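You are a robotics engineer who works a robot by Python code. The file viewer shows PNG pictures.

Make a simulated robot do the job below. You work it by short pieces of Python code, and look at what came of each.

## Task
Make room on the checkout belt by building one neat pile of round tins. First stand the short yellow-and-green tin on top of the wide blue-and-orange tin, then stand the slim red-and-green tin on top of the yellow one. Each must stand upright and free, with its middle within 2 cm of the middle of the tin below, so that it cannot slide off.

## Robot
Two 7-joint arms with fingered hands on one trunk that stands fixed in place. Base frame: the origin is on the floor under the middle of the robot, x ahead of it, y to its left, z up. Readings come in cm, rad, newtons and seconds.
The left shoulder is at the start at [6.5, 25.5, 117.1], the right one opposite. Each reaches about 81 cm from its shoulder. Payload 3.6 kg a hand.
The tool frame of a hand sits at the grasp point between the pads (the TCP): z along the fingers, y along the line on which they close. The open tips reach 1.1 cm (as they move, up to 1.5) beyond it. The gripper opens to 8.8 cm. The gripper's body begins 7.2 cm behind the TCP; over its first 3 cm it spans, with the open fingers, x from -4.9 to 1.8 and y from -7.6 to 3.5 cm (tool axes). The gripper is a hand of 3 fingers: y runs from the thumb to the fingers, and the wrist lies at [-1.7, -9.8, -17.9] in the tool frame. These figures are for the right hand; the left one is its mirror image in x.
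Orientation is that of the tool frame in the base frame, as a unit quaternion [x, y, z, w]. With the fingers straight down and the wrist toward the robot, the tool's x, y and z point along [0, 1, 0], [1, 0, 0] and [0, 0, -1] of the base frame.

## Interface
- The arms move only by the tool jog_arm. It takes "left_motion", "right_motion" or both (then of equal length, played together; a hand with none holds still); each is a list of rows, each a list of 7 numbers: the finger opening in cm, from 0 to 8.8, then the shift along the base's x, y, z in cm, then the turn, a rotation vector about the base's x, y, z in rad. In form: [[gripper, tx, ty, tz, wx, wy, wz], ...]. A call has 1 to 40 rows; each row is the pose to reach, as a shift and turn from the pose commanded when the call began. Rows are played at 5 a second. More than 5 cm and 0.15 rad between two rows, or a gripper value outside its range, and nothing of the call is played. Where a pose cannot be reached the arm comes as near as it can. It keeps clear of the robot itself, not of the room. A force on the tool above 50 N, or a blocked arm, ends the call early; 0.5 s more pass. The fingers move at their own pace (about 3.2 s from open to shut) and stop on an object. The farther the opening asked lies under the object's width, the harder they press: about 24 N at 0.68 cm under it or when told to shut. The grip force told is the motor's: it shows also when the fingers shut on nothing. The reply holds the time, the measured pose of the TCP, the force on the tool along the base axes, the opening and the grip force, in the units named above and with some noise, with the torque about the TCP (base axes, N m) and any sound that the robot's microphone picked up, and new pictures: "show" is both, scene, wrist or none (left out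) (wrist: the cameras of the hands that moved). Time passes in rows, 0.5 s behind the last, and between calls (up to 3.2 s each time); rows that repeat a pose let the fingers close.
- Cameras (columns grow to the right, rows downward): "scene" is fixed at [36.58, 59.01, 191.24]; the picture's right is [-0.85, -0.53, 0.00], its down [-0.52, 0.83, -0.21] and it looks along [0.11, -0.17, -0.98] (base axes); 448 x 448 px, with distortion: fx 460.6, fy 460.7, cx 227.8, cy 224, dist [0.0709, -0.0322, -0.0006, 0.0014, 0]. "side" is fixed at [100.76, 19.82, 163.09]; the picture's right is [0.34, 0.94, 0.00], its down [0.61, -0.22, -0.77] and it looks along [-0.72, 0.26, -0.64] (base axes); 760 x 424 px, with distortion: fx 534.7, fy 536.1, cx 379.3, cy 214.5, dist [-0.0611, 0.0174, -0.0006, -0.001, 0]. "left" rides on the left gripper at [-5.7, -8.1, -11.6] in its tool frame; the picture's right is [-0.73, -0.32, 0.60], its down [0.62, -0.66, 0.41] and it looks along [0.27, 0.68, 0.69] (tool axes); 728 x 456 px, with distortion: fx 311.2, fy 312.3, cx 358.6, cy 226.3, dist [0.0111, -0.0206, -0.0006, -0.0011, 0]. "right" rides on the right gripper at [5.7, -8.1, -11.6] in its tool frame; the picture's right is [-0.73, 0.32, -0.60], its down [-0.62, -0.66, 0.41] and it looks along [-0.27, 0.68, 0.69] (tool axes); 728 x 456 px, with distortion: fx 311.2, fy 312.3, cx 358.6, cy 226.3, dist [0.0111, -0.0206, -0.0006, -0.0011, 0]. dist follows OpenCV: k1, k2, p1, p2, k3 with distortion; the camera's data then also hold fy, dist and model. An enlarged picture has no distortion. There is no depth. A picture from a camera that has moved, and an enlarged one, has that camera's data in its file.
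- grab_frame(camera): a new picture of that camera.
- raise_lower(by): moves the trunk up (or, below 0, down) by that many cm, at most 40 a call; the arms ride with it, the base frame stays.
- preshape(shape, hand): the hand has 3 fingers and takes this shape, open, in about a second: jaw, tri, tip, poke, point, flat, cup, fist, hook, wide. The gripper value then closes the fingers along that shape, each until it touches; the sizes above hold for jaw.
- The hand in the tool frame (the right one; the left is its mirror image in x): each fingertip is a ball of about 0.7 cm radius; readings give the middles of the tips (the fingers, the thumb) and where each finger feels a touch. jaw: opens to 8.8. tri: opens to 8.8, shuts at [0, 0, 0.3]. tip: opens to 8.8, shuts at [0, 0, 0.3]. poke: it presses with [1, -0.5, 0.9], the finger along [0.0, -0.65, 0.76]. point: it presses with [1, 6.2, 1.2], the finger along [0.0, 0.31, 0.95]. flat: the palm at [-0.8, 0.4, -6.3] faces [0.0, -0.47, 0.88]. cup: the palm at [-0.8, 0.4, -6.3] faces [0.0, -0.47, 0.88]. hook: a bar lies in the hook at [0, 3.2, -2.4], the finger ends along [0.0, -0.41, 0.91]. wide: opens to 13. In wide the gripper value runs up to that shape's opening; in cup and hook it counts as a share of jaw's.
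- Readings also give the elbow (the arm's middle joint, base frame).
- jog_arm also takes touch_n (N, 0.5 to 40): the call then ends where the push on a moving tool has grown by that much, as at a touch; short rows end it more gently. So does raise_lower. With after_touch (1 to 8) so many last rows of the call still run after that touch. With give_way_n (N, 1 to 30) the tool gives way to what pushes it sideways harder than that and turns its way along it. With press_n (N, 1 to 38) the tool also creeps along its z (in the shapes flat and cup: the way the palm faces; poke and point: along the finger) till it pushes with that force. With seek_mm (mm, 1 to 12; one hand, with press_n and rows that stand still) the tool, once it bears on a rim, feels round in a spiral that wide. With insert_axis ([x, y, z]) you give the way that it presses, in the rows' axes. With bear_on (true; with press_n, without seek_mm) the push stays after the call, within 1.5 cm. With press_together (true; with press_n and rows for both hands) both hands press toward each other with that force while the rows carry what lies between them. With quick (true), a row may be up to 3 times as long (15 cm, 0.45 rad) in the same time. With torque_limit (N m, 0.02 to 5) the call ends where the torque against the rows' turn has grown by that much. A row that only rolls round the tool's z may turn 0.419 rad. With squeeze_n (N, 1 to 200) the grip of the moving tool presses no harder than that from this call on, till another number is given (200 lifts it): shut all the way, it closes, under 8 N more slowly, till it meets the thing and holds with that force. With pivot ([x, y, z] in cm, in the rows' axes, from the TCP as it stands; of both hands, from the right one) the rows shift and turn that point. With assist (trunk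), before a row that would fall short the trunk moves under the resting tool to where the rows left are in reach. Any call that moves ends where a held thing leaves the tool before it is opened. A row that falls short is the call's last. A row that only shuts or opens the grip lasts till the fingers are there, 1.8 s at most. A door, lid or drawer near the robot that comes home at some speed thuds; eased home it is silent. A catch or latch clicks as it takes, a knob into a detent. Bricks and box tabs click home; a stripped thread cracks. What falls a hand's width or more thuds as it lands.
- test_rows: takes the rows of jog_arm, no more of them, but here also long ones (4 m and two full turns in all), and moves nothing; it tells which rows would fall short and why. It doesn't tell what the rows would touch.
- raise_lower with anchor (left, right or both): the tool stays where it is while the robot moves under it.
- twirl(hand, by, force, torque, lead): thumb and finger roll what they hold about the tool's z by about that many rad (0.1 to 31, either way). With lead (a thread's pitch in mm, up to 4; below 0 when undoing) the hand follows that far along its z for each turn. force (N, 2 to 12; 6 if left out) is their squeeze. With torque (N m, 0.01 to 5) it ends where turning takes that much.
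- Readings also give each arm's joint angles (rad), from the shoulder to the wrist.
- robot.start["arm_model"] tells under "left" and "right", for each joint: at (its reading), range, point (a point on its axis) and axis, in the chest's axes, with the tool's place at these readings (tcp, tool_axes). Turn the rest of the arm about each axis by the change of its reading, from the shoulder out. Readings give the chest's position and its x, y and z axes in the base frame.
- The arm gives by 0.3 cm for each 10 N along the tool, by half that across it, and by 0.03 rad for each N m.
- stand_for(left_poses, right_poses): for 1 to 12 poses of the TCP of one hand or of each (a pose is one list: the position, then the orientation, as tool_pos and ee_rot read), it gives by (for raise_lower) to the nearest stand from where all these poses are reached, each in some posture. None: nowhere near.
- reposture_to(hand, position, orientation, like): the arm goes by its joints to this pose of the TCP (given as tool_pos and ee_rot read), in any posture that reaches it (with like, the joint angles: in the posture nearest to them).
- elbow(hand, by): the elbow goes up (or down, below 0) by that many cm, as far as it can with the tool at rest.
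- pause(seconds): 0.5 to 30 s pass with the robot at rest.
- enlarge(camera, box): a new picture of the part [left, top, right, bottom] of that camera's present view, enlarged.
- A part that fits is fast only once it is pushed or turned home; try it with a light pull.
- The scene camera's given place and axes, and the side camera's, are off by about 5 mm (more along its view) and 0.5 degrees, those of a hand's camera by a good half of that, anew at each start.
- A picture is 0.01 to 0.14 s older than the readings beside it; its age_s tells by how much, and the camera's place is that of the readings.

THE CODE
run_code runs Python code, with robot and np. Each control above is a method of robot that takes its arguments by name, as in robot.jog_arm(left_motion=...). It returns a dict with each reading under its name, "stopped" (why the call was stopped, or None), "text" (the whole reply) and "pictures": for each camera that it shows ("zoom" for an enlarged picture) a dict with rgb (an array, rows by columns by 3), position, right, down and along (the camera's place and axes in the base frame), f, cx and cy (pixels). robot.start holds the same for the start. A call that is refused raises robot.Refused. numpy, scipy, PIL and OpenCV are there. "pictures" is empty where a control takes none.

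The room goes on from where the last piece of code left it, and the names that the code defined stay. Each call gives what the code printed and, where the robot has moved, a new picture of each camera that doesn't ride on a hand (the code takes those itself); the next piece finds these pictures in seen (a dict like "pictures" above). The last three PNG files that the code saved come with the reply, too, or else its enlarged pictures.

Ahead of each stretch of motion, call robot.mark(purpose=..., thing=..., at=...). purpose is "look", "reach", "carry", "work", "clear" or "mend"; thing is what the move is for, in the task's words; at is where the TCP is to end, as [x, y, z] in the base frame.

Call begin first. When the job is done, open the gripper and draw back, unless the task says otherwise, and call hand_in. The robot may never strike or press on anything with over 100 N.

Request:
begin()

```text
The code runs in /workdir/runs/start0.
time: 0.0
left_tool_pos: [36.22, 44.29, 116.82]
left_ee_rot: [0.707, 0.708, -0.001, 0.0]
left_force: [-0.8, -0.5, 0.1]
left_torque: [0.01, 0.03, -0.03]
left_gripper_width: 8.76
left_finger_force: 0.0
left_shape: jaw
left_fingertips: [[-0.93, 5.05, 0.25], [1.01, 5.09, 0.28], [0.05, -5.06, 0.09]]
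left_joint angles: [0.353, 1.382, 0.62, 2.159, 1.536, -1.833, 0.489]
left_elbow: [9.65, 56.42, 113.5]
right_tool_pos: [40.61, 7.83, 117.2]
right_ee_rot: [0.707, 0.707, -0.001, -0.001]
right_force: [0.0, 0.0, 0.2]
right_torque: [-0.01, 0.01, -0.01]
right_gripper_width: 8.77
right_finger_force: 0.1
right_shape: jaw
right_fingertips: [[1.04, 5.07, 0.26], [-1.01, 5.11, 0.26], [0.0, -5.05, 0.11]]
right_joint angles: [2.094, -0.017, -1.34, 1.724, -1.782, 1.833, -1.456]
right_elbow: [34.93, -21.89, 130.1]
trunk travel left (down, up): [-31.5, 44.3]
chest position: [4.8, 0.23, 117.21]
chest axes: [[0.9927, -0.0004, -0.121], [0.0002, 1.0, -0.0016], [0.121, 0.0015, 0.9927]]
at 0 s; pictures: scene, side
```

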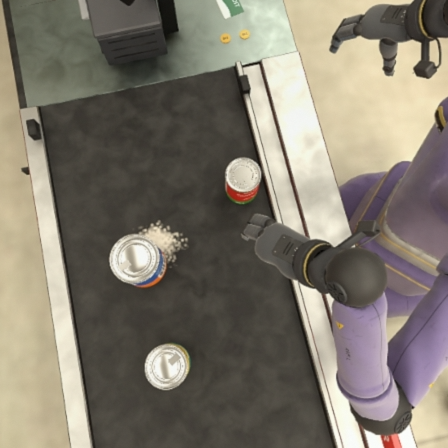

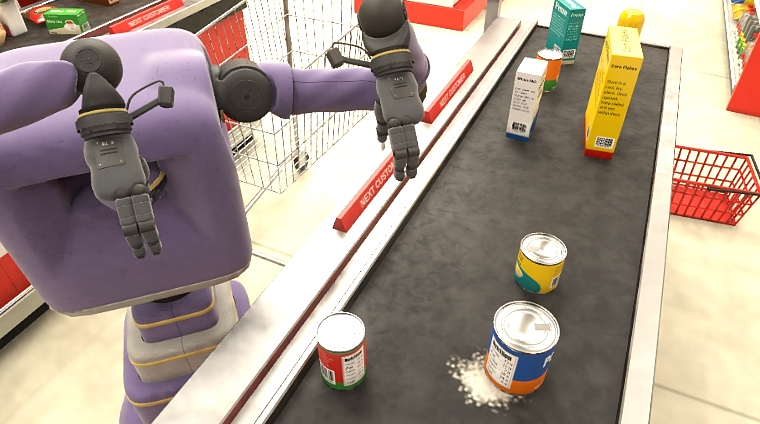

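```python
print(robot.start.keys())
import json
for k,v in robot.start.items():
    if k not in('pictures',): print(k, v)
from PIL import Image
for c,p in robot.start['pictures'].items():
    print(c,{k:v for k,v in p.items() if k!='rgb'})
Z={}
for name,cam,box in [('sb','scene',[98,220,178,300]),('sy','scene',[128,326,208,406]),('sr','scene',[203,140,283,220])]:
    r=robot.enlarge(camera=cam,box=box)
    Z[name]=r['pictures']['zoom']
    print(name,Z[name]['rgb'].shape,{k:v for k,v in Z[name].items() if k!='rgb'})
    Image.fromarray(Z[name]['rgb']).save(name+'.png')
```

```text
dict_keys(['stopped', 'text', 'time', 'left_tool_pos', 'left_ee_rot', 'left_force', 'left_torque', 'left_gripper_width', 'left_finger_force', 'left_shape', 'left_fingertips', 'left_joint angles', 'left_elbow', 'right_tool_pos', 'right_ee_rot', 'right_force', 'right_torque', 'right_gripper_width', 'right_finger_force', 'right_shape', 'right_fingertips', 'right_joint angles', 'right_elbow', 'trunk travel left (down, up)', 'chest position', 'chest axes', 'pictures', 'arm_model'])
stopped None
text time: 0.0
left_tool_pos: [36.22, 44.29, 116.82]
left_ee_rot: [0.707, 0.708, -0.001, 0.0]
left_force: [-0.8, -0.5, 0.1]
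left_torque: [0.01, 0.03, -0.03]
left_gripper_width: 8.76
left_finger_force: 0.0
left_shape: jaw
left_fingertips: [[-0.93, 5.05, 0.25], [1.01, 5.09, 0.28], [0.05, -5.06, 0.09]]
left_joint angles: [0.353, 1.382, 0.62, 2.159, 1.536, -1.833, 0.489]
left_elbow: [9.65, 56.42, 113.5]
right_tool_pos: [40.61, 7.83, 117.2]
right_ee_rot: [0.707, 0.707, -0.001, -0.001]
right_force: [0.0, 0.0, 0.2]
right_torque: [-0.01, 0.01, -0.01]
right_gripper_width: 8.77
right_finger_force: 0.1
right_shape: jaw
right_fingertips: [[1.04, 5.07, 0.26], [-1.01, 5.11, 0.26], [0.0, -5.05, 0.11]]
right_joint angles: [2.094, -0.017, -1.34, 1.724, -1.782, 1.833, -1.456]
right_elbow: [34.93, -21.89, 130.1]
trunk travel left (down, up): [-31.5, 44.3]
chest position: [4.8, 0.23, 117.21]
chest axes: [[0.9927, -0.0004, -0.121], [0.0002, 1.0, -0.0016], [0.121, 0.0015, 0.9927]]
time 0.0
left_tool_pos [36.22, 44.29, 116.82]
left_ee_rot [0.707, 0.708, -0.001, 0.0]
left_force [-0.8, -0.5, 0.1]
left_torque [0.01, 0.03, -0.03]
left_gripper_width 8.76
left_finger_force 0.0
left_shape jaw
left_fingertips [[-0.93, 5.05, 0.25], [1.01, 5.09, 0.28], [0.05, -5.06, 0.09]]
left_joint angles [0.353, 1.382, 0.62, 2.159, 1.536, -1.833, 0.489]
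left_elbow [9.65, 56.42, 113.5]
right_tool_pos [40.61, 7.83, 117.2]
right_ee_rot [0.707, 0.707, -0.001, -0.001]
right_force [0.0, 0.0, 0.2]
right_torque [-0.01, 0.01, -0.01]
right_gripper_width 8.77
right_finger_force 0.1
right_shape jaw
right_fingertips [[1.04, 5.07, 0.26], [-1.01, 5.11, 0.26], [0.0, -5.05, 0.11]]
right_joint angles [2.094, -0.017, -1.34, 1.724, -1.782, 1.833, -1.456]
right_elbow [34.93, -21.89, 130.1]
trunk travel left (down, up) [-31.5, 44.3]
chest position [4.8, 0.23, 117.21]
chest axes [[0.9927, -0.0004, -0.121], [0.0002, 1.0, -0.0016], [0.121, 0.0015, 0.9927]]
arm_model {'left': {'at': [0.35273, 1.3816, 0.61942, 2.15932, 1.53537, -1.83207, 0.48939], 'range': [[-1.15192, 2.96706], [-0.40143, 2.56563], [-2.56563, 2.56563], [0.03491, 2.51327], [-2.86234, 2.86234], [-2.00713, 2.00713], [-3.00197, 3.00197]], 'point': [[1.66, 18.47, 0.09], [1.66, 25.28, 0.1], [2.27, 34.47, -1.54], [5.35, 56.24, -2.97], [10.41, 54.6, 5.1], [18.9, 45.68, 20.32], [22.72, 45.68, 16.37]], 'axis': [[0.0002, -1.0, -0.0016], [0.9375, -0.0004, 0.3481], [-0.0653, -0.9824, 0.1748], [0.8227, -0.1522, -0.5477], [-0.4334, 0.4556, -0.7776], [-0.3384, -0.8819, -0.3281], [-0.6949, -0.0009, 0.7191]], 'slides': [False, False, False, False, False, False, False], 'tcp': [30.8, 44.03, 3.76], 'tool_axes': [[0.0004, 1.0, 0.0016], [0.9925, -0.0006, 0.1222], [0.1222, 0.0015, -0.9925]]}, 'right': {'at': [2.09492, -0.0171, -1.34111, 1.72404, -1.78198, 1.83207, -1.4563], 'range': [[-1.15192, 2.96706], [-0.40143, 2.56563], [-2.56563, 2.56563], [0.03491, 2.51327], [-2.86234, 2.86234], [-2.00713, 2.00713], [-3.00197, 3.00197]], 'point': [[1.67, -18.84, 0.03], [1.67, -25.65, 0.02], [9.76, -25.49, 4.72], [28.26, -22.29, 16.26], [28.3, -12.97, 18.82], [23.22, 5.82, 20.99], [27.04, 5.83, 17.04]], 'axis': [[0.0002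, -1.0, -0.0016], [0.5029, 0.0015, -0.8643], [0.8642, 0.0165, 0.5028], [-0.4863, -0.2291, 0.8432], [-0.2594, 0.9594, 0.111], [-0.7139, -0.1131, -0.6911], [0.6954, 0.0019, -0.7187]], 'slides': [False, False, False, False, False, False, False], 'tcp': [35.13, 7.53, 4.44], 'tool_axes': [[-0.0005, 1.0, 0.0023], [0.9924, 0.0002, 0.1228], [0.1228, 0.0023, -0.9924]]}}
scene {'position': array([ 36.58,  59.01, 191.24]), 'right': array([-0.8484, -0.5294,  0.    ]), 'down': array([-0.518 ,  0.8303, -0.2056]), 'along': array([ 0.1088, -0.1744, -0.9786]), 'f': 460.6, 'cx': 227.8, 'cy': 224.0, 'fy': 460.7, 'dist': array([ 0.0709, -0.0322, -0.0006,  0.0014,  0.    ]), 'model': 'radial', 'age_s': 0.035}
right {'position': array([ 32.47,  13.55, 128.92]), 'right': array([ 0.3175, -0.7343,  0.6   ]), 'down': array([-0.6656, -0.6233, -0.4106]), 'along': array([ 0.6754, -0.2691, -0.6866]), 'f': 311.2, 'cx': 358.6, 'cy': 226.3, 'fy': 312.3, 'dist': array([ 0.0111, -0.0206, -0.0006, -0.0011,  0.    ]), 'model': 'radial', 'age_s': 0.044}
left {'position': array([ 28.23,  38.58, 128.66]), 'right': array([-0.3204, -0.7352, -0.5973]), 'down': array([-0.6653,  0.6235, -0.4107]), 'along': array([ 0.6744,  0.2658, -0.6889]), 'f': 311.2, 'cx': 358.6, 'cy': 226.3, 'fy': 312.3, 'dist': array([ 0.0111, -0.0206, -0.0006, -0.0011,  0.    ]), 'model': 'radial', 'age_s': 0.035}
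side {'position': array([100.76,  19.82, 163.09]), 'right': array([0.3358, 0.9419, 0.    ]), 'down': array([ 0.6066, -0.2162, -0.7651]), 'along': array([-0.7206,  0.2569, -0.6439]), 'f': 534.7, 'cx': 379.3, 'cy': 214.5, 'fy': 536.1, 'dist': array([-0.0611,  0.0174, -0.0006, -0.001 ,  0.    ]), 'model': 'radial', 'age_s': 0.051}
sb (448, 448, 3) {'position': array([ 36.58,  59.01, 191.24]), 'right': array([-0.8484, -0.5294,  0.    ]), 'down': array([-0.518 ,  0.8303, -0.2056]), 'along': array([ 0.1088, -0.1744, -0.9786]), 'f': 2586.2, 'cx': 726.2, 'cy': 22.1, 'age_s': 0.035}
sy (448, 448, 3) {'position': array([ 36.58,  59.01, 191.24]), 'right': array([-0.8484, -0.5294,  0.    ]), 'down': array([-0.518 ,  0.8303, -0.2056]), 'along': array([ 0.1088, -0.1744, -0.9786]), 'f': 2594.2, 'cx': 559.1, 'cy': -569.5, 'age_s': 0.035}
sr (448, 448, 3) {'position': array([ 36.58,  59.01, 191.24]), 'right': array([-0.8484, -0.5294,  0.    ]), 'down': array([-0.518 ,  0.8303, -0.2056]), 'along': array([ 0.1088, -0.1744, -0.9786]), 'f': 2583.6, 'cx': 138.8, 'cy': 469.9, 'age_s': 0.035}
at 0 s; pictures: sb.png, sy.png, sr.png
```

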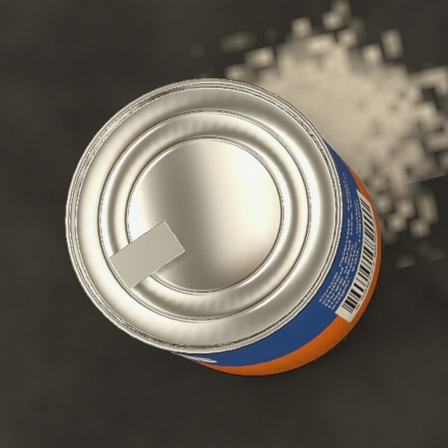

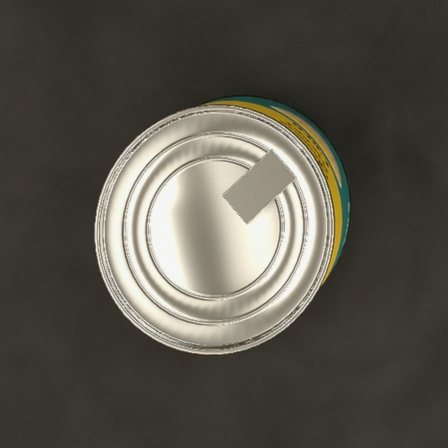

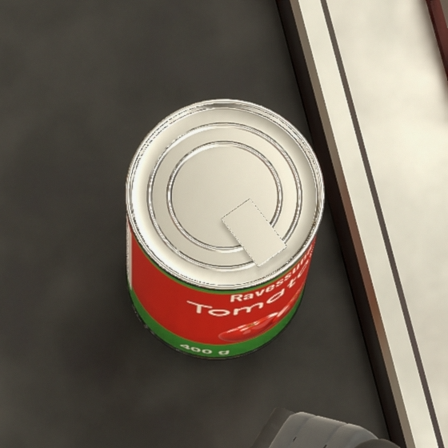

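```python
for name,cam,box in [('db','side',[465,290,585,410]),('dy','side',[495,218,585,308]),('dr','side',[295,303,391,399])]:
    r=robot.enlarge(camera=cam,box=box)
    Z[name]=r['pictures']['zoom']
    print(name,Z[name]['rgb'].shape,{k:v for k,v in Z[name].items() if k!='rgb'})
    Image.fromarray(Z[name]['rgb']).save(name+'.png')
```

```text
db (422, 760, 3) {'position': array([100.76,  19.82, 163.09]), 'right': array([0.3358, 0.9419, 0.    ]), 'down': array([ 0.6066, -0.2162, -0.7651]), 'along': array([-0.7206,  0.2569, -0.6439]), 'f': 1831.9, 'cx': -126.2, 'cy': -258.9, 'age_s': 0.051}
dy (422, 760, 3) {'position': array([100.76,  19.82, 163.09]), 'right': array([0.3358, 0.9419, 0.    ]), 'down': array([ 0.6066, -0.2162, -0.7651]), 'along': array([-0.7206,  0.2569, -0.6439]), 'f': 2480.9, 'cx': -372.7, 'cy': -16.5, 'age_s': 0.051}
dr (422, 760, 3) {'position': array([100.76,  19.82, 163.09]), 'right': array([0.3358, 0.9419, 0.    ]), 'down': array([ 0.6066, -0.2162, -0.7651]), 'along': array([-0.7206,  0.2569, -0.6439]), 'f': 2320.0, 'cx': 538.5, 'cy': -384.1, 'age_s': 0.051}
at 0 s; pictures: db.png, dy.png, dr.png
```

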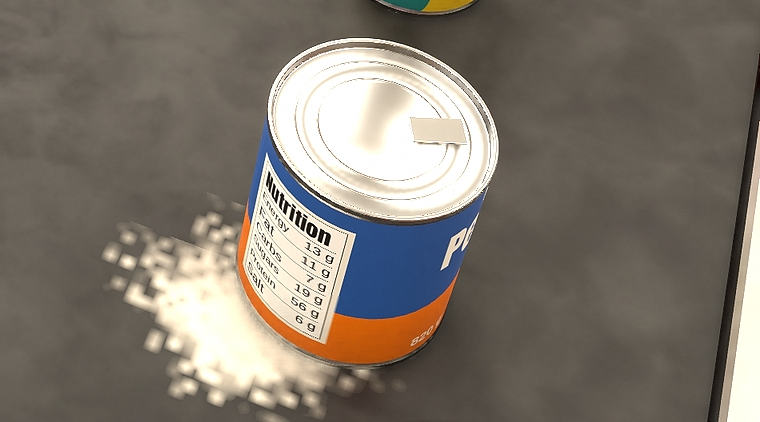

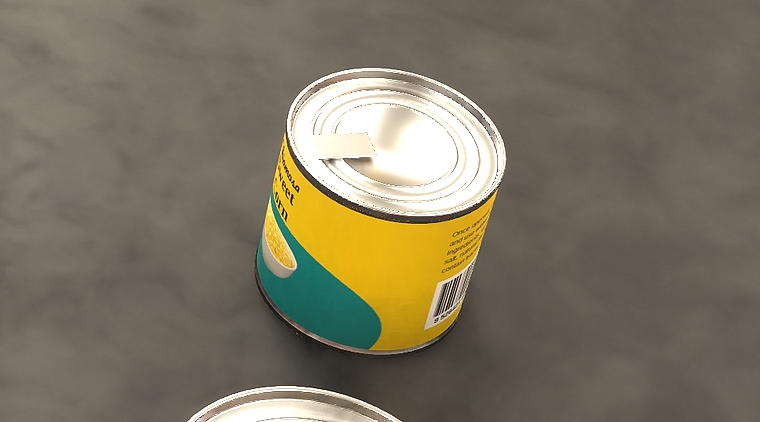

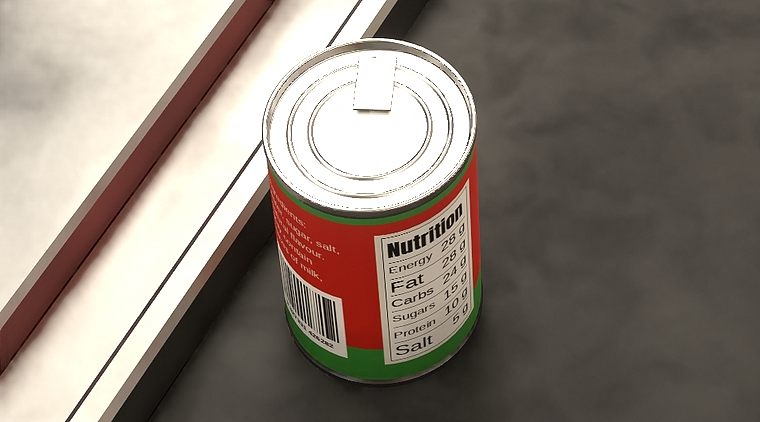

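```python
for c in ['left','right']:
    Image.fromarray(robot.start['pictures'][c]['rgb']).save(c+'0.png')
```

```text
at 0 s; pictures: left0.png, right0.png
```

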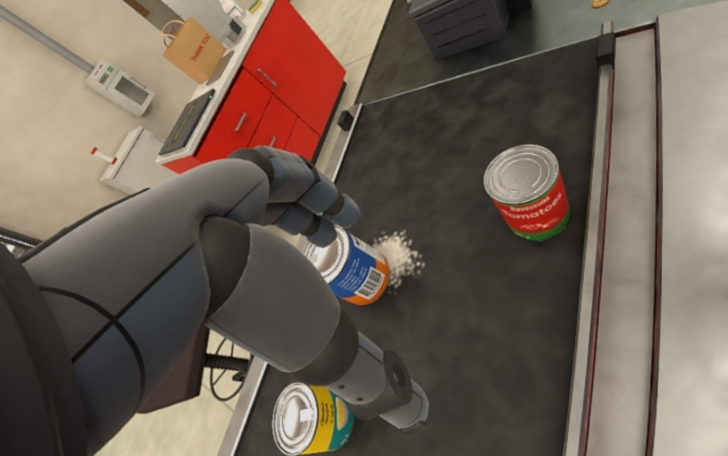

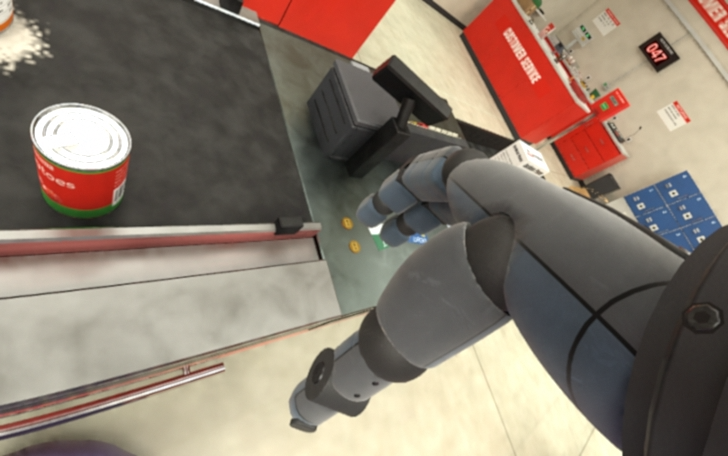

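```python
import cv2
from scipy.optimize import least_squares
def proj(p,P):
    P=np.atleast_2d(P)-p['position']
    x=P@p['right']/(P@p['along']); y=P@p['down']/(P@p['along'])
    if 'dist' in p:
        k1,k2,p1,p2,k3=p['dist']; r2=x*x+y*y; s=1+k1*r2+k2*r2**2+k3*r2**3
        x,y=x*s+2*p1*x*y+p2*(r2+2*x*x), y*s+p1*(r2+2*y*y)+2*p2*x*y
    return np.c_[p['f']*x+p['cx'],p.get('fy',p['f'])*y+p['cy']]
def ray(p,uv):
    uv=np.atleast_2d(np.array(uv,float))
    K=np.array([[p['f'],0,p['cx']],[0,p.get('fy',p['f']),p['cy']],[0,0,1]])
    n=cv2.undistortPoints(uv.reshape(-1,1,2),K,np.array(p.get('dist',np.zeros(5)),float)).reshape(-1,2)
    d=n[:,:1]*p['right']+n[:,1:]*p['down']+p['along']
    return d/np.linalg.norm(d,axis=1,keepdims=True)
def tri(obs):
    A=np.zeros((3,3));b=np.zeros(3)
    for p,uv in obs:
        d=ray(p,uv)[0];M=np.eye(3)-np.outer(d,d);A+=M;b+=M@p['position']
    X=np.linalg.solve(A,b)
    return X,[np.linalg.norm(np.cross(X-p['position'],ray(p,uv)[0])) for p,uv in obs]
def onz(p,uv,z):
    d=ray(p,uv);return p['position']+d*((z-p['position'][2])/d[:,2:])
def circ(P):
    A=np.c_[2*P[:,:2],np.ones(len(P))];s=np.linalg.lstsq(A,(P[:,:2]**2).sum(1),rcond=None)[0]
    r=np.sqrt(s[2]+s[0]**2+s[1]**2)
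    return s[:2],r,np.std(np.linalg.norm(P[:,:2]-s[:2],axis=1))
rim={'sb':[(66,218),(205,78),(341,213),(205,353),(106,119),(301,119),(300,313),(106,313)],
'sy':[(95,229),(335,229),(215,104),(215,354)],
'sr':[(126,195),(324,195),(225,99),(225,289)],
'db':[(267,105),(360,38),(499,150),(405,222),(300,183),(455,73),(295,56),(470,205)],
'dy':[(286,122),(375,68),(507,160),(415,218),(320,183),(470,102),(310,85),(480,203)],
'dr':[(262,130),(370,38),(478,122),(370,212)]}
for t,(a,b) in {'b':((203.5,215.5),(383,130)),'y':((215,229),(396.5,143)),'r':((225,194),(370,125))}.items():
    X,e=tri([(Z['s'+t],a),(Z['d'+t],b)]);print(t,X,e)
    for c in 'sd': print('  ',c,circ(onz(Z[c+t],rim[c+t],X[2])))
S=robot.start['pictures']
print(tri([(S['left'],(521,174)),(S['right'],(81,137))]))
print(tri([(S['left'],(521,174)),(S['right'],(81,137)),(Z['sr'],(225,194)),(Z['dr'],(370,125))]))
for name,cam,box in [('lr','left',[470,135,590,250]),('ly','left',[260,372,370,456]),('rr','right',[15,92,145,225])]:
    r=robot.enlarge(camera=cam,box=box)
    Z[name]=r['pictures']['zoom']
    Image.fromarray(Z[name]['rgb']).save(name+'.png')
```

```text
b [59.64167181 58.62400438 96.69201334] [np.float64(0.14604479231214665), np.float64(0.14604479231215567)]
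   s (array([59.58664767, 58.4654941 ]), np.float64(5.071676630176103), np.float64(0.07124489298137626))
   d (array([59.50015423, 58.77390926]), np.float64(5.142043421249277), np.float64(0.04030311474721479))
y [42.53637985 73.43781806 93.34043255] [np.float64(0.24396077376473213), np.float64(0.24396077376472922)]
   s (array([42.41751719, 73.20000042]), np.float64(4.3470855107291255), np.float64(0.00029210069332030205))
   d (array([42.51272025, 73.69495484]), np.float64(4.356974474093302), np.float64(0.032234412612308375))
r [50.16848522 31.28583952 96.12862542] [np.float64(0.20137196703202226), np.float64(0.2013719670320293)]
   s (array([50.09881126, 31.07373215]), np.float64(3.8158786996212), np.float64(0.005739344116320987))
   d (array([50.16197699, 31.50020039]), np.float64(3.828776074166635), np.float64(0.007845084872445465))
(array([50.12572079, 30.68176922, 95.53460297]), [np.float64(0.07178556988567443), np.float64(0.07178556988567723)])
(array([50.07883269, 30.96904211, 95.69595695]), [np.float64(0.24019675406427488), np.float64(0.35730502696125854), np.float64(0.0647260661587203), np.float64(0.5534459334760068)])
at 0 s; pictures: lr.png, ly.png, rr.png
```

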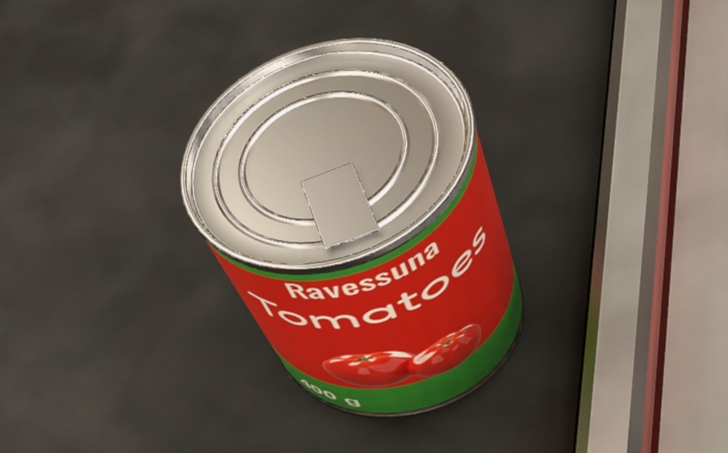

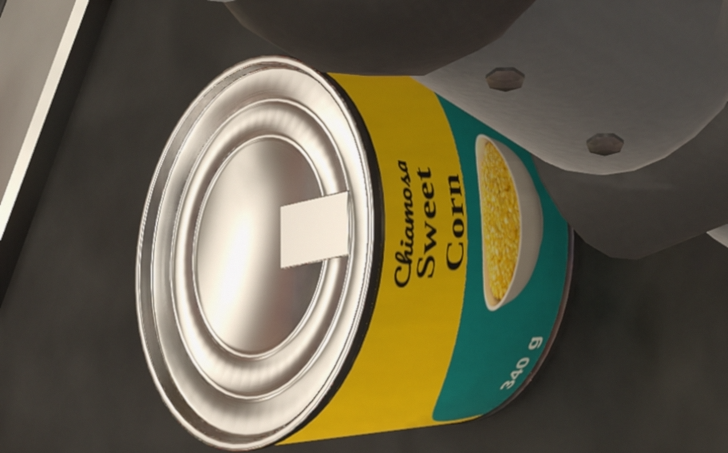

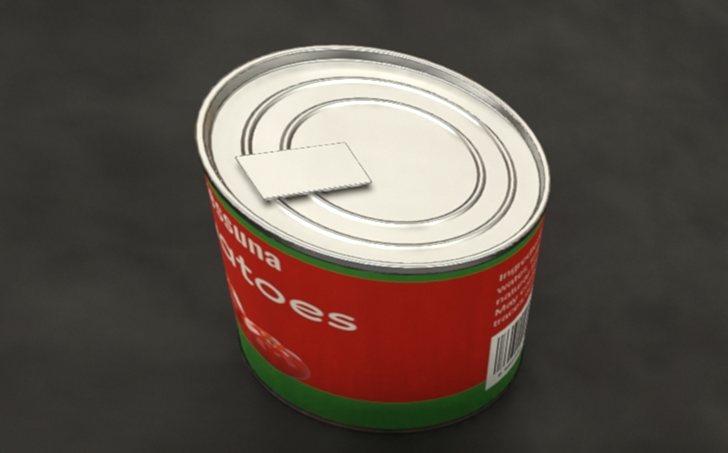

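```python
for name,cam,box in [('h1','scene',[322,0,448,100]),('h2','side',[330,40,470,190]),('h3','scene',[230,195,350,300])]:
    r=robot.enlarge(camera=cam,box=box)
    Z[name]=r['pictures']['zoom']
    Image.fromarray(Z[name]['rgb']).resize((Z[name]['rgb'].shape[1]*2,Z[name]['rgb'].shape[0]*2),Image.LANCZOS).save(name+'.png')
bot={'db':[(240,290),(275,338),(320,361),(360,368),(400,361),(430,338)],
'dy':[(255,280),(280,319),(330,346),(380,355),(420,348),(450,328)],
'dr':[(295,340),(325,371),(380,386),(430,374),(465,347)],
'sb':[(260,376),(320,359),(365,311),(382,250)],
'sy':[(240,95),(300,114),(338,156),(350,210)],
'sr':[(220,359),(170,344),(270,342)]}
C={'b':(59.6,58.6,96.69),'y':(42.5,73.4,93.34),'r':(50.17,31.3,96.13)}
for k,pts in bot.items():
    c,rad,_=circ(onz(Z[k],rim[k],C[k[1]][2]))
    f=lambda z:np.linalg.norm(onz(Z[k],pts,z[0])[:,:2]-c,axis=1)-rad
    s=least_squares(f,[85]);print(k,s.x,C[k[1]][2]-s.x[0],np.round(s.fun,2))
rim['lr']=[(181,180),(350,38),(477,130),(295,271),(215,105),(280,55),(440,62),(440,207),(370,255),(215,243)]
rim['ly']=[(136,270),(270,56),(373,230),(240,450),(170,135),(340,100),(340,370),(165,385)]
rim['rr']=[(195,130),(335,44),(551,185),(410,270),(240,68),(470,84),(520,240),(260,222)]
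for k,zs in [('lr',[95.3,95.7,96.1]),('rr',[95.3,95.7,96.1]),('ly',[92.5,92.9,93.3])]:
    for z in zs: print(k,z,circ(onz(Z[k],rim[k],z)))
```

```text
db [85.26502782] 11.424972176817406 [-0.03  0.04 -0.02  0.01  0.01 -0.06]
dy [85.24340269] 8.096597308798863 [ 0.05  0.09 -0.02 -0.02 -0.05 -0.05]
dr [85.31872285] 10.811277150214792 [-0.07 -0.04  0.    0.02  0.05]
sb [84.99830734] 11.69169266441834 [ 0.01  0.05 -0.03 -0.03]
sy [86.45946621] 6.880533787270394 [ 0.02 -0.02  0.01 -0.  ]
sr [85.44378426] 10.686215735400026 [ 0.04 -0.05  0.01]
lr 95.3 (array([50.61218357, 30.7009521 ]), np.float64(3.8982679012364225), np.float64(0.03638147092059749))
lr 95.7 (array([50.34381206, 30.7954251 ]), np.float64(3.851526079879136), np.float64(0.03594524225248504))
lr 96.1 (array([50.07544055, 30.88989809]), np.float64(3.8047842585217544), np.float64(0.03550901358437224))
rr 95.3 (array([50.46006076, 30.73478933]), np.float64(3.8743966768953912), np.float64(0.06336153874024303))
rr 95.7 (array([50.24602078, 30.5303302 ]), np.float64(3.82830034522522), np.float64(0.06260768343101973))
rr 96.1 (array([50.03198079, 30.32587108]), np.float64(3.7822040135550963), np.float64(0.06185382812179879))
ly 92.5 (array([43.07515777, 74.00753944]), np.float64(4.420257742271477), np.float64(0.07651884618720636))
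ly 92.9 (array([42.91094142, 73.61564188]), np.float64(4.371361085830505), np.float64(0.07567239877363789))
ly 93.3 (array([42.74672507, 73.22374432]), np.float64(4.322464429390508), np.float64(0.07482595136006048))
at 0 s; pictures: h1.png, h2.png, h3.png
```

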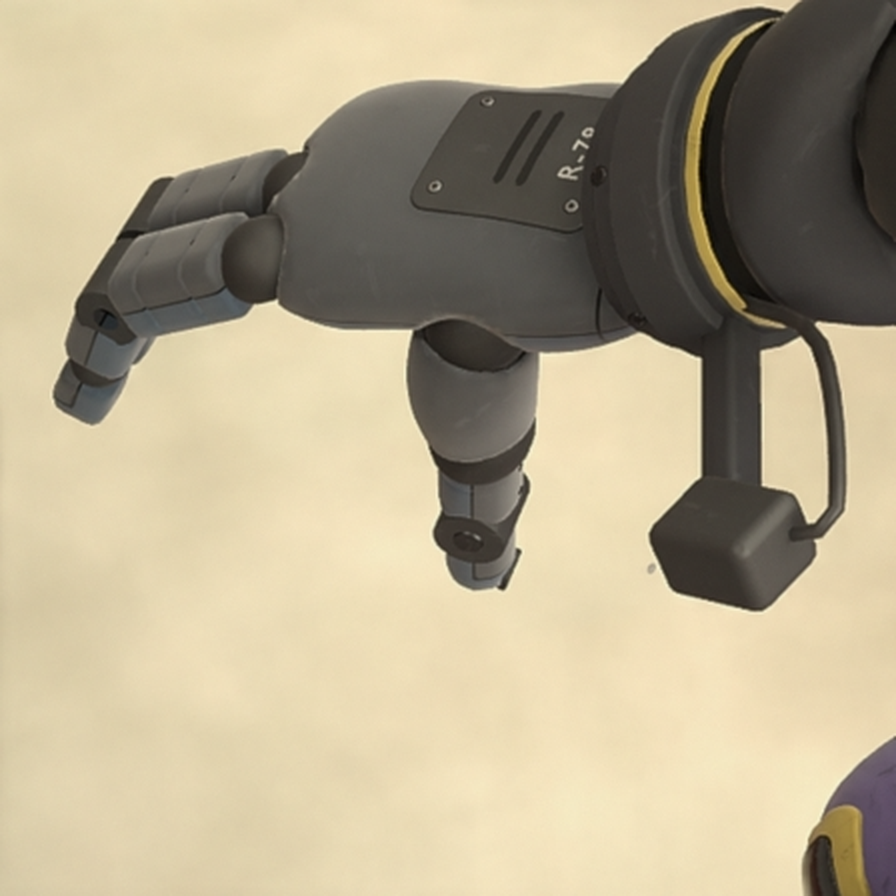

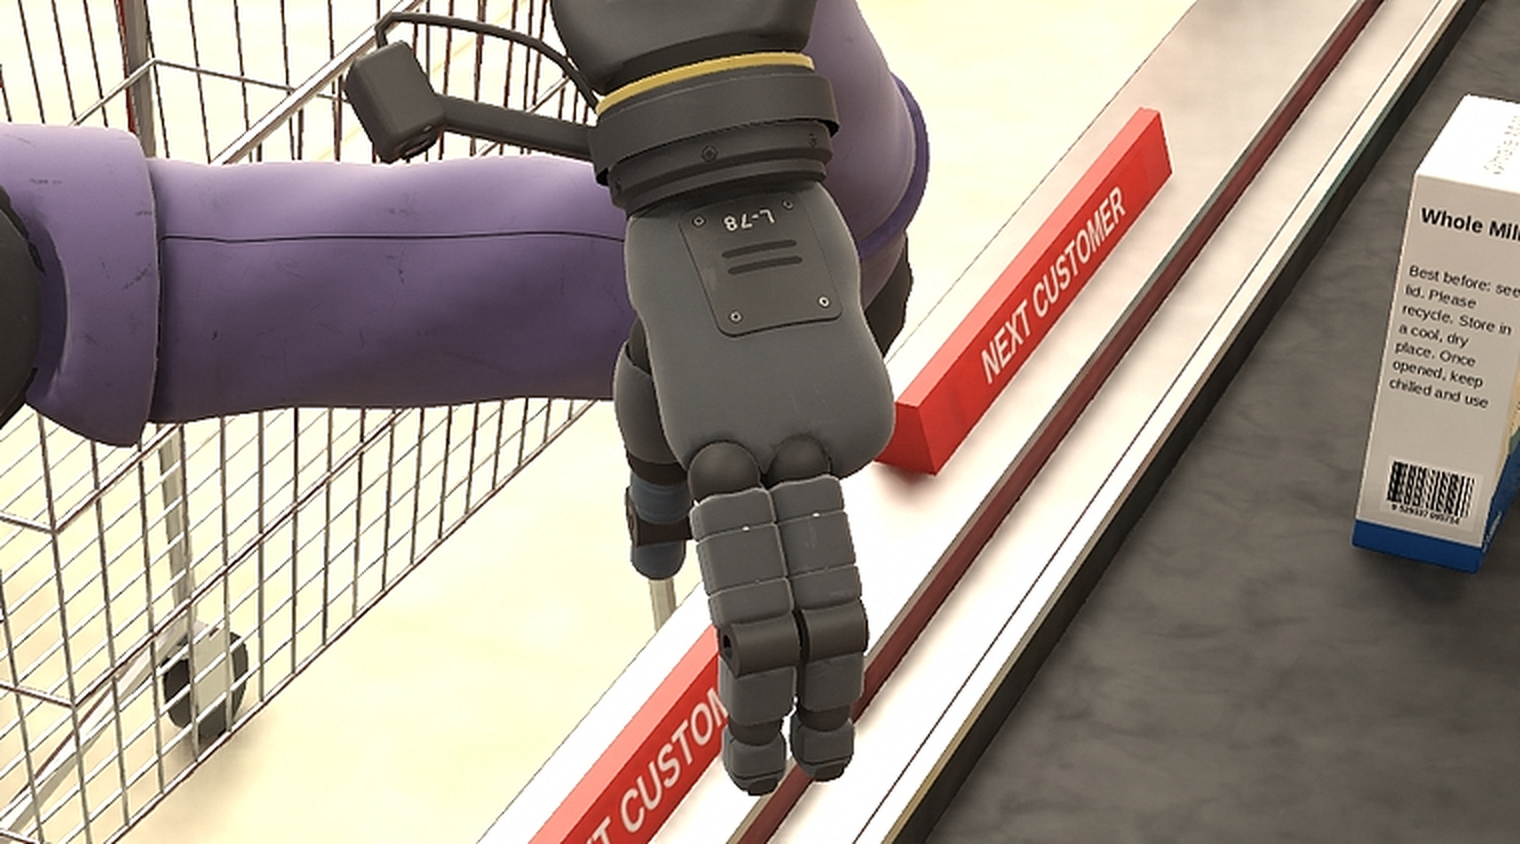

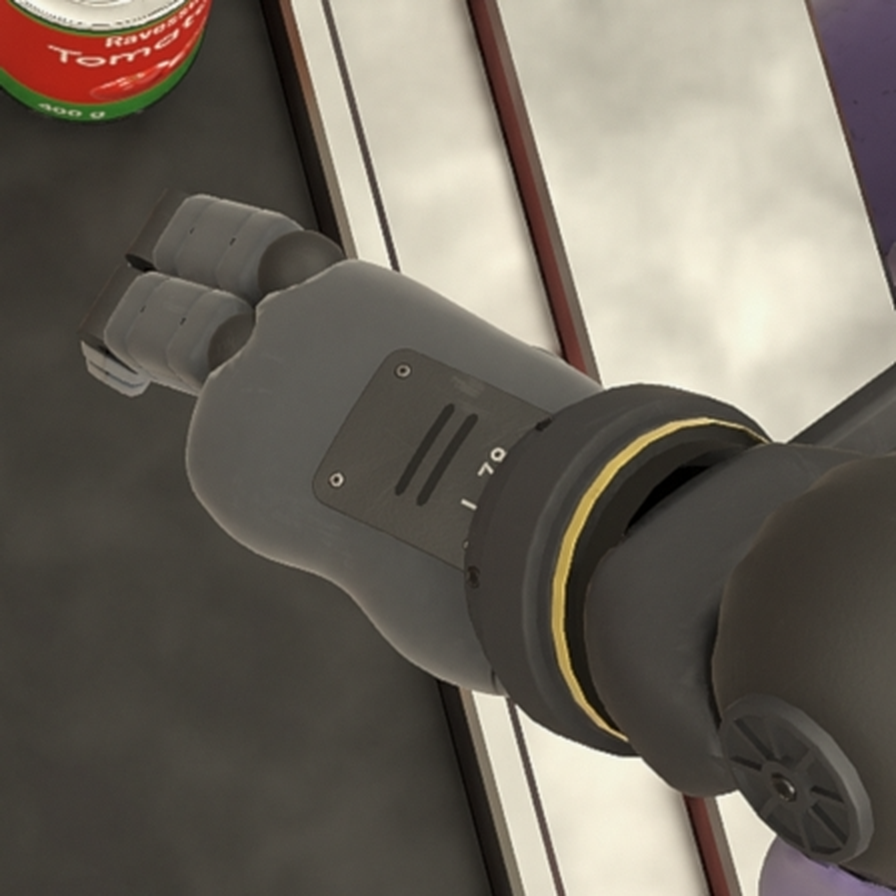

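```python
from scipy.spatial.transform import Rotation as R, Slerp
Rr=R.from_quat(robot.start['right_ee_rot']);pr=np.array(robot.start['right_tool_pos'])
def ontool(p,uv,x):
    d=Rr.inv().apply(ray(p,uv)[0]);o=Rr.inv().apply(p['position']-pr);return o+d*(x-o[0])/d[0]
for n,uv,x in [('mcp',(255,258),1),('pip',(100,317),2),('dip',(95,365),1),('tip',(82,400),1),('ttip',(478,562),0),('tip_',(468,540),1.0)]:
    print(n,ontool(Z['h1'],np.array(uv)/2,x).round(2))
for n,a,b in [('tbase',(475,330),(495,265)),('tmcp',(485,445),(400,340)),('tIP',(468,540),(320,372)),('ttip',(478,562),(311,405))]:
    X,e=tri([(Z['h1'],np.array(a)/2),(S['right'],b)]);print(n,Rr.inv().apply(X-pr).round(2),e)
R0=R.from_matrix(np.array([[0,1,0],[1,0,0],[0,0,-1]]).T)
def ori(yaw): return R.from_euler('z',yaw,degrees=True)*R0
pl=np.array(robot.start['left_tool_pos'])
def row(P,yaw,g=8.8): return [g,*(np.array(P)-pl),0,0,np.radians(yaw)]
for y1,y2,y3,y4 in [(50,35,10,30),(30,30,20,20),(0,0,0,0)]:
    rows=[row([42.6,73.4,100],y1),row([42.6,73.4,90],y1),row([42.6,73.4,106],y1),row([59.6,58.5,105],y2),row([59.6,58.5,101],y2),row([59.6,58.5,110],y2),row([50.2,30.9,104],y3),row([50.2,30.9,93],y3),row([50.2,30.9,116],y3),row([59.6,58.5,116],y4),row([59.6,58.5,112],y4),row([59.6,58.5,122],y4)]
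    print(robot.test_rows(left_motion=rows)['text'])
```

```text
mcp [ 1.    2.64 -6.67]
pip [ 2.    5.29 -3.61]
dip [ 1.    5.19 -0.44]
tip [1.   5.18 1.05]
ttip [ 0.   -5.25  0.64]
tip_ [ 1.   -4.76 -1.38]
tbase [ 0.76 -2.51 -7.98] [np.float64(0.1872806830450291), np.float64(0.18728068304500206)]
tmcp [ 0.75 -3.96 -4.91] [np.float64(0.2954876166244209), np.float64(0.29548761662441886)]
tIP [ 0.77 -4.69 -1.31] [np.float64(0.16637862642959925), np.float64(0.16637862642959456)]
ttip [-0.57 -5.15  1.12] [np.float64(0.22340393793813668), np.float64(0.223403937938128)]
every row is in reach
left fingertips at the last pose, as now bent (base frame): [[64.4, 60.2, 122.0], [63.4, 61.9, 122.0], [55.1, 55.9, 122.2]]
every row is in reach
left fingertips at the last pose, as now bent (base frame): [[64.6, 59.3, 122.0], [63.9, 61.2, 122.0], [54.7, 56.8, 122.2]]
every row is in reach
left fingertips at the last pose, as now bent (base frame): [[64.6, 57.5, 122.0], [64.6, 59.5, 122.0], [54.4, 58.5, 122.2]]
at 0 s; pictures: scene, side
```

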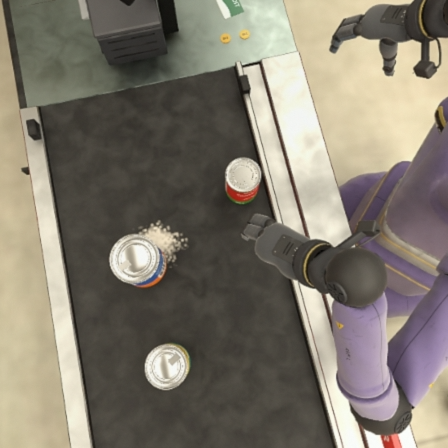

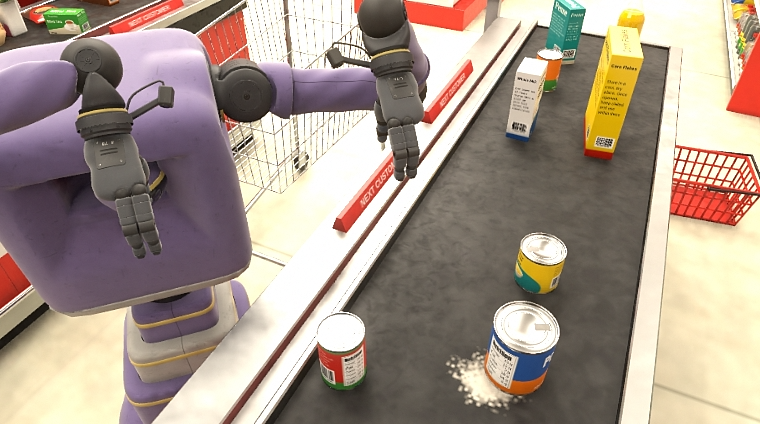

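```python
from scipy.interpolate import BSpline
cmd={'p':pl.copy(),'R':R.from_quat(robot.start['left_ee_rot']),'g':8.8}
def path_rows(ctrl,Rend=None,g=None,vmax=3.6,n=None,gspan=(0,1),rspan=(0,1)):
    P=np.array([cmd['p']]+[np.array(c,float) for c in ctrl]);k=min(3,len(P)-1)
    t=np.r_[[0]*k,np.linspace(0,1,len(P)-k+1),[1]*k];pts=BSpline(t,P,k)(np.linspace(0,1,600))
    s=np.r_[0,np.cumsum(np.linalg.norm(np.diff(pts,axis=0),axis=1))];L=s[-1]
    Rend=cmd['R'] if Rend is None else Rend; g=cmd['g'] if g is None else g
    rv=(Rend*cmd['R'].inv()).as_rotvec()
    if n is None: n=int(np.ceil(max(L*np.pi/2/vmax,np.linalg.norm(rv)*np.pi/2/0.12/(rspan[1]-rspan[0]),3)))
    rows=[]
    for i in range(1,n+1):
        u=(1-np.cos(np.pi*i/n))/2
        p=np.array([np.interp(u*L,s,pts[:,j]) for j in range(3)])
        ug=np.clip((u-gspan[0])/(gspan[1]-gspan[0]),0,1);ur=np.clip((u-rspan[0])/(rspan[1]-rspan[0]),0,1)
        rows.append([float(cmd['g']+(g-cmd['g'])*ug),*map(float,p-cmd['p']),*map(float,rv*ur)])
    return rows
def brief(r):
    print('\n'.join(l for l in r['text'].split('\n') if not l.startswith('right_') and not l.startswith('chest axes')))
    print('stopped:',r['stopped'])
def play(rows,**kw):
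    r=robot.jog_arm(left_motion=rows,**kw)
    last=rows[-1]
    if r['stopped']:
        cmd['p']=np.array(r['left_tool_pos']);cmd['R']=R.from_quat(r['left_ee_rot'])
    else:
        cmd['p']=cmd['p']+np.array(last[1:4]);cmd['R']=R.from_rotvec(last[4:])*cmd['R']
    cmd['g']=last[0];brief(r);return r
robot.mark(purpose='reach',thing='short yellow-and-green tin',at=[42.6,73.4,90.8])
r=robot.preshape(shape='wide',hand='left');brief(r);cmd['g']=13.0
rows=path_rows([[42.0,71,110],[42.7,73.4,97.5]],ori(45),g=12.0)
print(len(rows))
r=play(rows,show='wrist')
W1=r['pictures']['left'];Image.fromarray(W1['rgb']).save('w1.png')
```

```text
time: 0.9
left_tool_pos: [36.1, 44.38, 116.89]
left_ee_rot: [0.707, 0.708, -0.001, 0.0]
left_force: [-0.8, 0.6, 0.8]
left_torque: [0.01, -0.02, -0.01]
left_gripper_width: 12.91
left_finger_force: 0.0
left_shape: wide
left_fingertips: [[-0.99, 7.21, -1.0], [0.98, 7.19, -1.07], [0.14, -7.18, -1.26]]
left_joint angles: [0.354, 1.382, 0.62, 2.157, 1.538, -1.833, 0.489]
left_elbow: [9.65, 56.42, 113.5]
trunk travel left (down, up): [-31.5, 44.3]
chest position: [4.8, 0.24, 117.21]
stopped: None
17
time: 5.3
left_tool_pos: [42.49, 73.4, 97.57]
left_ee_rot: [0.386, 0.923, 0.0, -0.001]
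left_force: [-0.1, 0.3, 0.0]
left_torque: [0.01, 0.01, 0.01]
left_gripper_width: 12.19
left_finger_force: 0.2
left_shape: wide
left_fingertips: [[-0.97, 6.76, -0.72], [1.0, 6.7, -0.74], [0.0, -6.72, -0.86]]
left_joint angles: [0.15, 1.196, 0.452, 1.365, 0.829, -1.326, 0.384]
left_elbow: [9.56, 54.93, 106.99]
left joints allow a turn about the tool's z of: [1.047, -1.745]
trunk travel left (down, up): [-31.5, 44.3]
chest position: [4.8, 0.27, 117.23]
stopped: None
at 5 s; pictures: scene, side, w1.png
```

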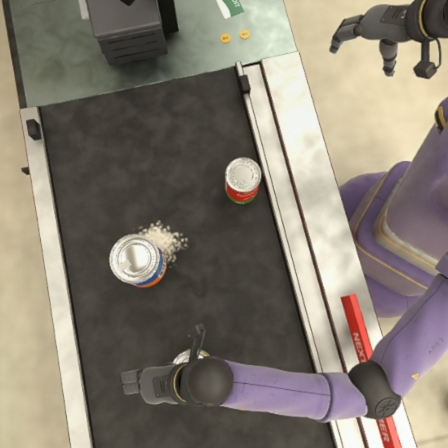

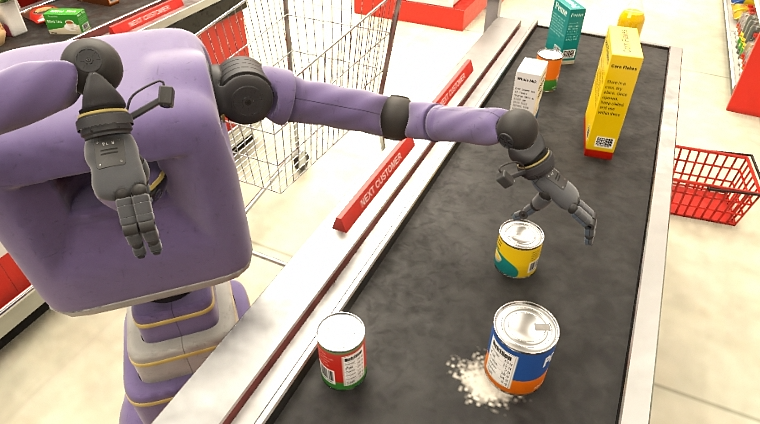

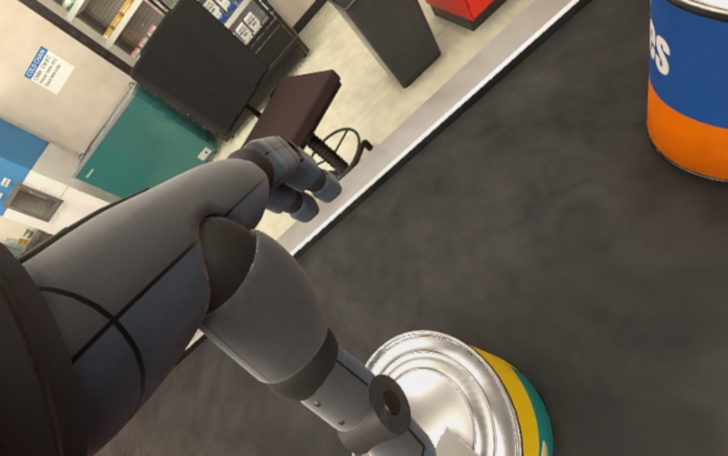

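```python
for name,cam,box in [('dy2','side',[475,205,565,295]),('ly2','left',[350,316,574,456]),('sy2','scene',[150,326,230,406])]:
    r=robot.enlarge(camera=cam,box=box)
    Z[name]=r['pictures']['zoom']
    Image.fromarray(Z[name]['rgb']).save(name+'.png')
print(onz(seen['side'],(521,234),93.3), onz(S['side'],(543,248),93.3))
```

```text
[[37.50883392 71.74417195 93.3       ]] [[42.38369348 73.63484302 93.3       ]]
at 5 s; pictures: dy2.png, ly2.png, sy2.png
```

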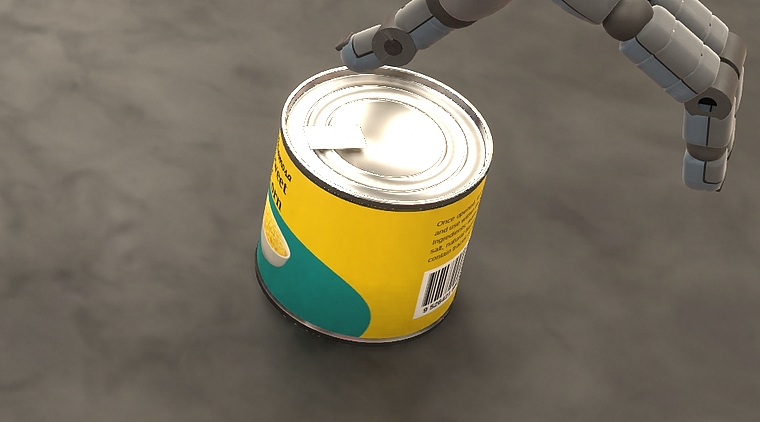

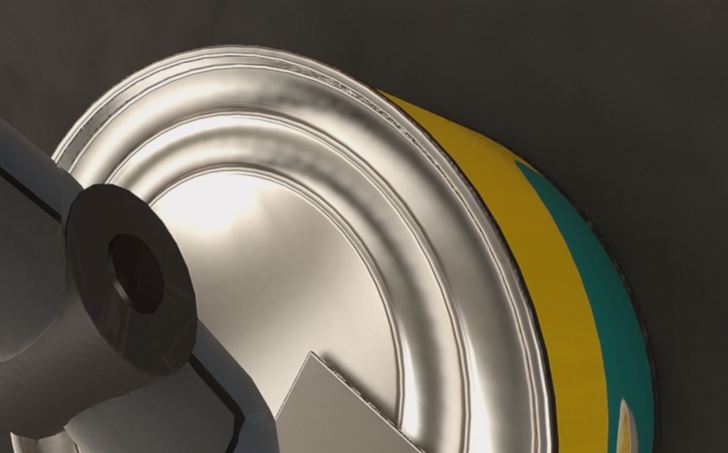

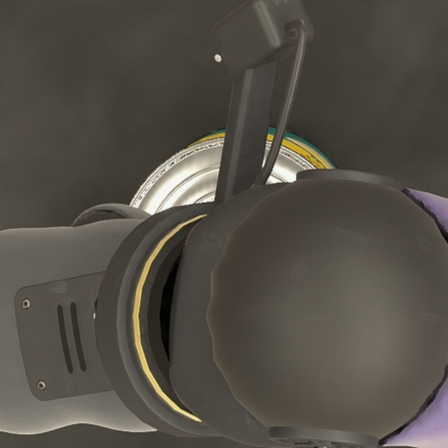

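```python
rim['ly2']=[(53,157),(100,98),(160,59),(235,44),(310,58),(380,93),(450,160),(510,255),(545,360),(555,440),(11,440)]
rim['dy2']=[(281,120),(300,85),(330,70),(420,73),(465,100),(493,150),(470,192),(410,206),(350,193),(305,165)]
for z in [92.5,92.9,93.3,93.7]:
    print(z,circ(onz(Z['ly2'],rim['ly2'],z)),circ(onz(Z['dy2'],rim['dy2'],z)))
Rl=R.from_quat(r['left_ee_rot']);tips=Rl.apply(r['left_fingertips'])+r['left_tool_pos']
print(tips,proj(Z['dy2'],tips),proj(W1,tips))
def draw(p,name,pts=None,cyl=(),sc=2):
    im=cv2.resize(np.ascontiguousarray(p['rgb']),None,fx=sc,fy=sc,interpolation=cv2.INTER_CUBIC)
    if pts is not None:
        for X in pts:
            u=proj(p,X)[0];rad=0.7*p['f']/((X-p['position'])@p['along'])
            cv2.circle(im,tuple(np.round((u+.5)*sc-.5).astype(int)),int(rad*sc),(255,0,255),1)
    for (x,y,z,rad) in cyl:
        a=np.linspace(0,2*np.pi,90);U=proj(p,np.c_[x+rad*np.cos(a),y+rad*np.sin(a),np.full(90,z)])
        for u in U: cv2.circle(im,tuple(np.round((u+.5)*sc-.5).astype(int)),1,(255,0,255),-1)
    Image.fromarray(im).save(name)
draw(Z['dy2'],'o1.png',tips);draw(W1,'o2.png',tips,[(59.6,58.5,85.1,5.1),(59.6,58.5,96.6,5.1)])
```

```text
92.5 (array([37.02345866, 71.50256174]), np.float64(4.665489228143336), np.float64(0.013163383114172615)) (array([36.73139898, 72.59067025]), np.float64(4.397774183111404), np.float64(0.06091927881331343))
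92.9 (array([37.10976733, 71.31622891]), np.float64(4.555063447596001), np.float64(0.012851823750524365)) (array([37.09421865, 72.29164393]), np.float64(4.372854085742451), np.float64(0.06057407819672096))
93.3 (array([37.196076  , 71.12989609]), np.float64(4.444637667048804), np.float64(0.012540264386877116)) (array([37.45703831, 71.99261761]), np.float64(4.347933988373703), np.float64(0.06022887758012749))
93.7 (array([37.28238467, 70.94356327]), np.float64(4.334211886501231), np.float64(0.012228705023228575)) (array([37.81985798, 71.69359128]), np.float64(4.323013891005374), np.float64(0.05988367696353112))
Traceback (most recent call last):
  File "code9", line 6, in <module>
    Rl=R.from_quat(r['left_ee_rot']);tips=Rl.apply(r['left_fingertips'])+r['left_tool_pos']
                   ~^^^^^^^^^^^^^^^
KeyError: 'left_ee_rot'
at 5 s; pictures: none, as the robot has not moved
```

```python
Rl=R.from_quat([0.386, 0.923, 0.0, -0.001]);tips=Rl.apply([[-0.97, 6.76, -0.72], [1.0, 6.7, -0.74], [0.0, -6.72, -0.86]])+[42.49, 73.4, 97.57]
print(tips,proj(Z['dy2'],tips),proj(W1,tips))
def draw(p,name,pts=None,cyl=(),sc=2):
    im=cv2.resize(np.ascontiguousarray(p['rgb']),None,fx=sc,fy=sc,interpolation=cv2.INTER_CUBIC)
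    if pts is not None:
        for X in pts:
            u=proj(p,X)[0];rad=0.7*p['f']/((X-p['position'])@p['along'])
            cv2.circle(im,tuple(int(v) for v in np.round((u+.5)*sc-.5)),int(rad*sc),(255,0,255),1)
    for (x,y,z,rad) in cyl:
        a=np.linspace(0,2*np.pi,90);U=proj(p,np.c_[x+rad*np.cos(a),y+rad*np.sin(a),np.full(90,z)])
        for u in U:
            if np.all(np.abs(u)<5000): cv2.circle(im,tuple(int(v) for v in np.round((u+.5)*sc-.5)),1,(255,0,255),-1)
    Image.fromarray(im).save(name)
draw(Z['dy2'],'o1.png',tips);draw(W1,'o2.png',tips,[(59.6,58.5,85.1,5.1),(59.6,58.5,96.6,5.1),(37.25,71.1,93.5,4.35),(37.25,71.1,85.2,4.35)])
draw(Z['sy2'],'o3.png',tips,[(37.25,71.1,93.5,4.35),(37.25,71.1,85.2,4.35)])
print(W1['position'],Z['ly2']['position'])
```

```text
[[47.98496338 77.45634251 98.28299571]
 [46.55879154 78.81662672 98.3066752 ]
 [37.70763971 68.67999033 98.43518132]] [[682.19880094 178.42491679]
 [689.34997073 145.98227436]
 [340.76439061  60.39080449]] [[333.67786945 186.57139453]
 [311.20955343 207.76618861]
 [419.29898335 446.91579639]]
[ 40.67  63.63 109.4 ] [ 40.67  63.63 109.4 ]
at 5 s; pictures: o1.png, o2.png, o3.png
```

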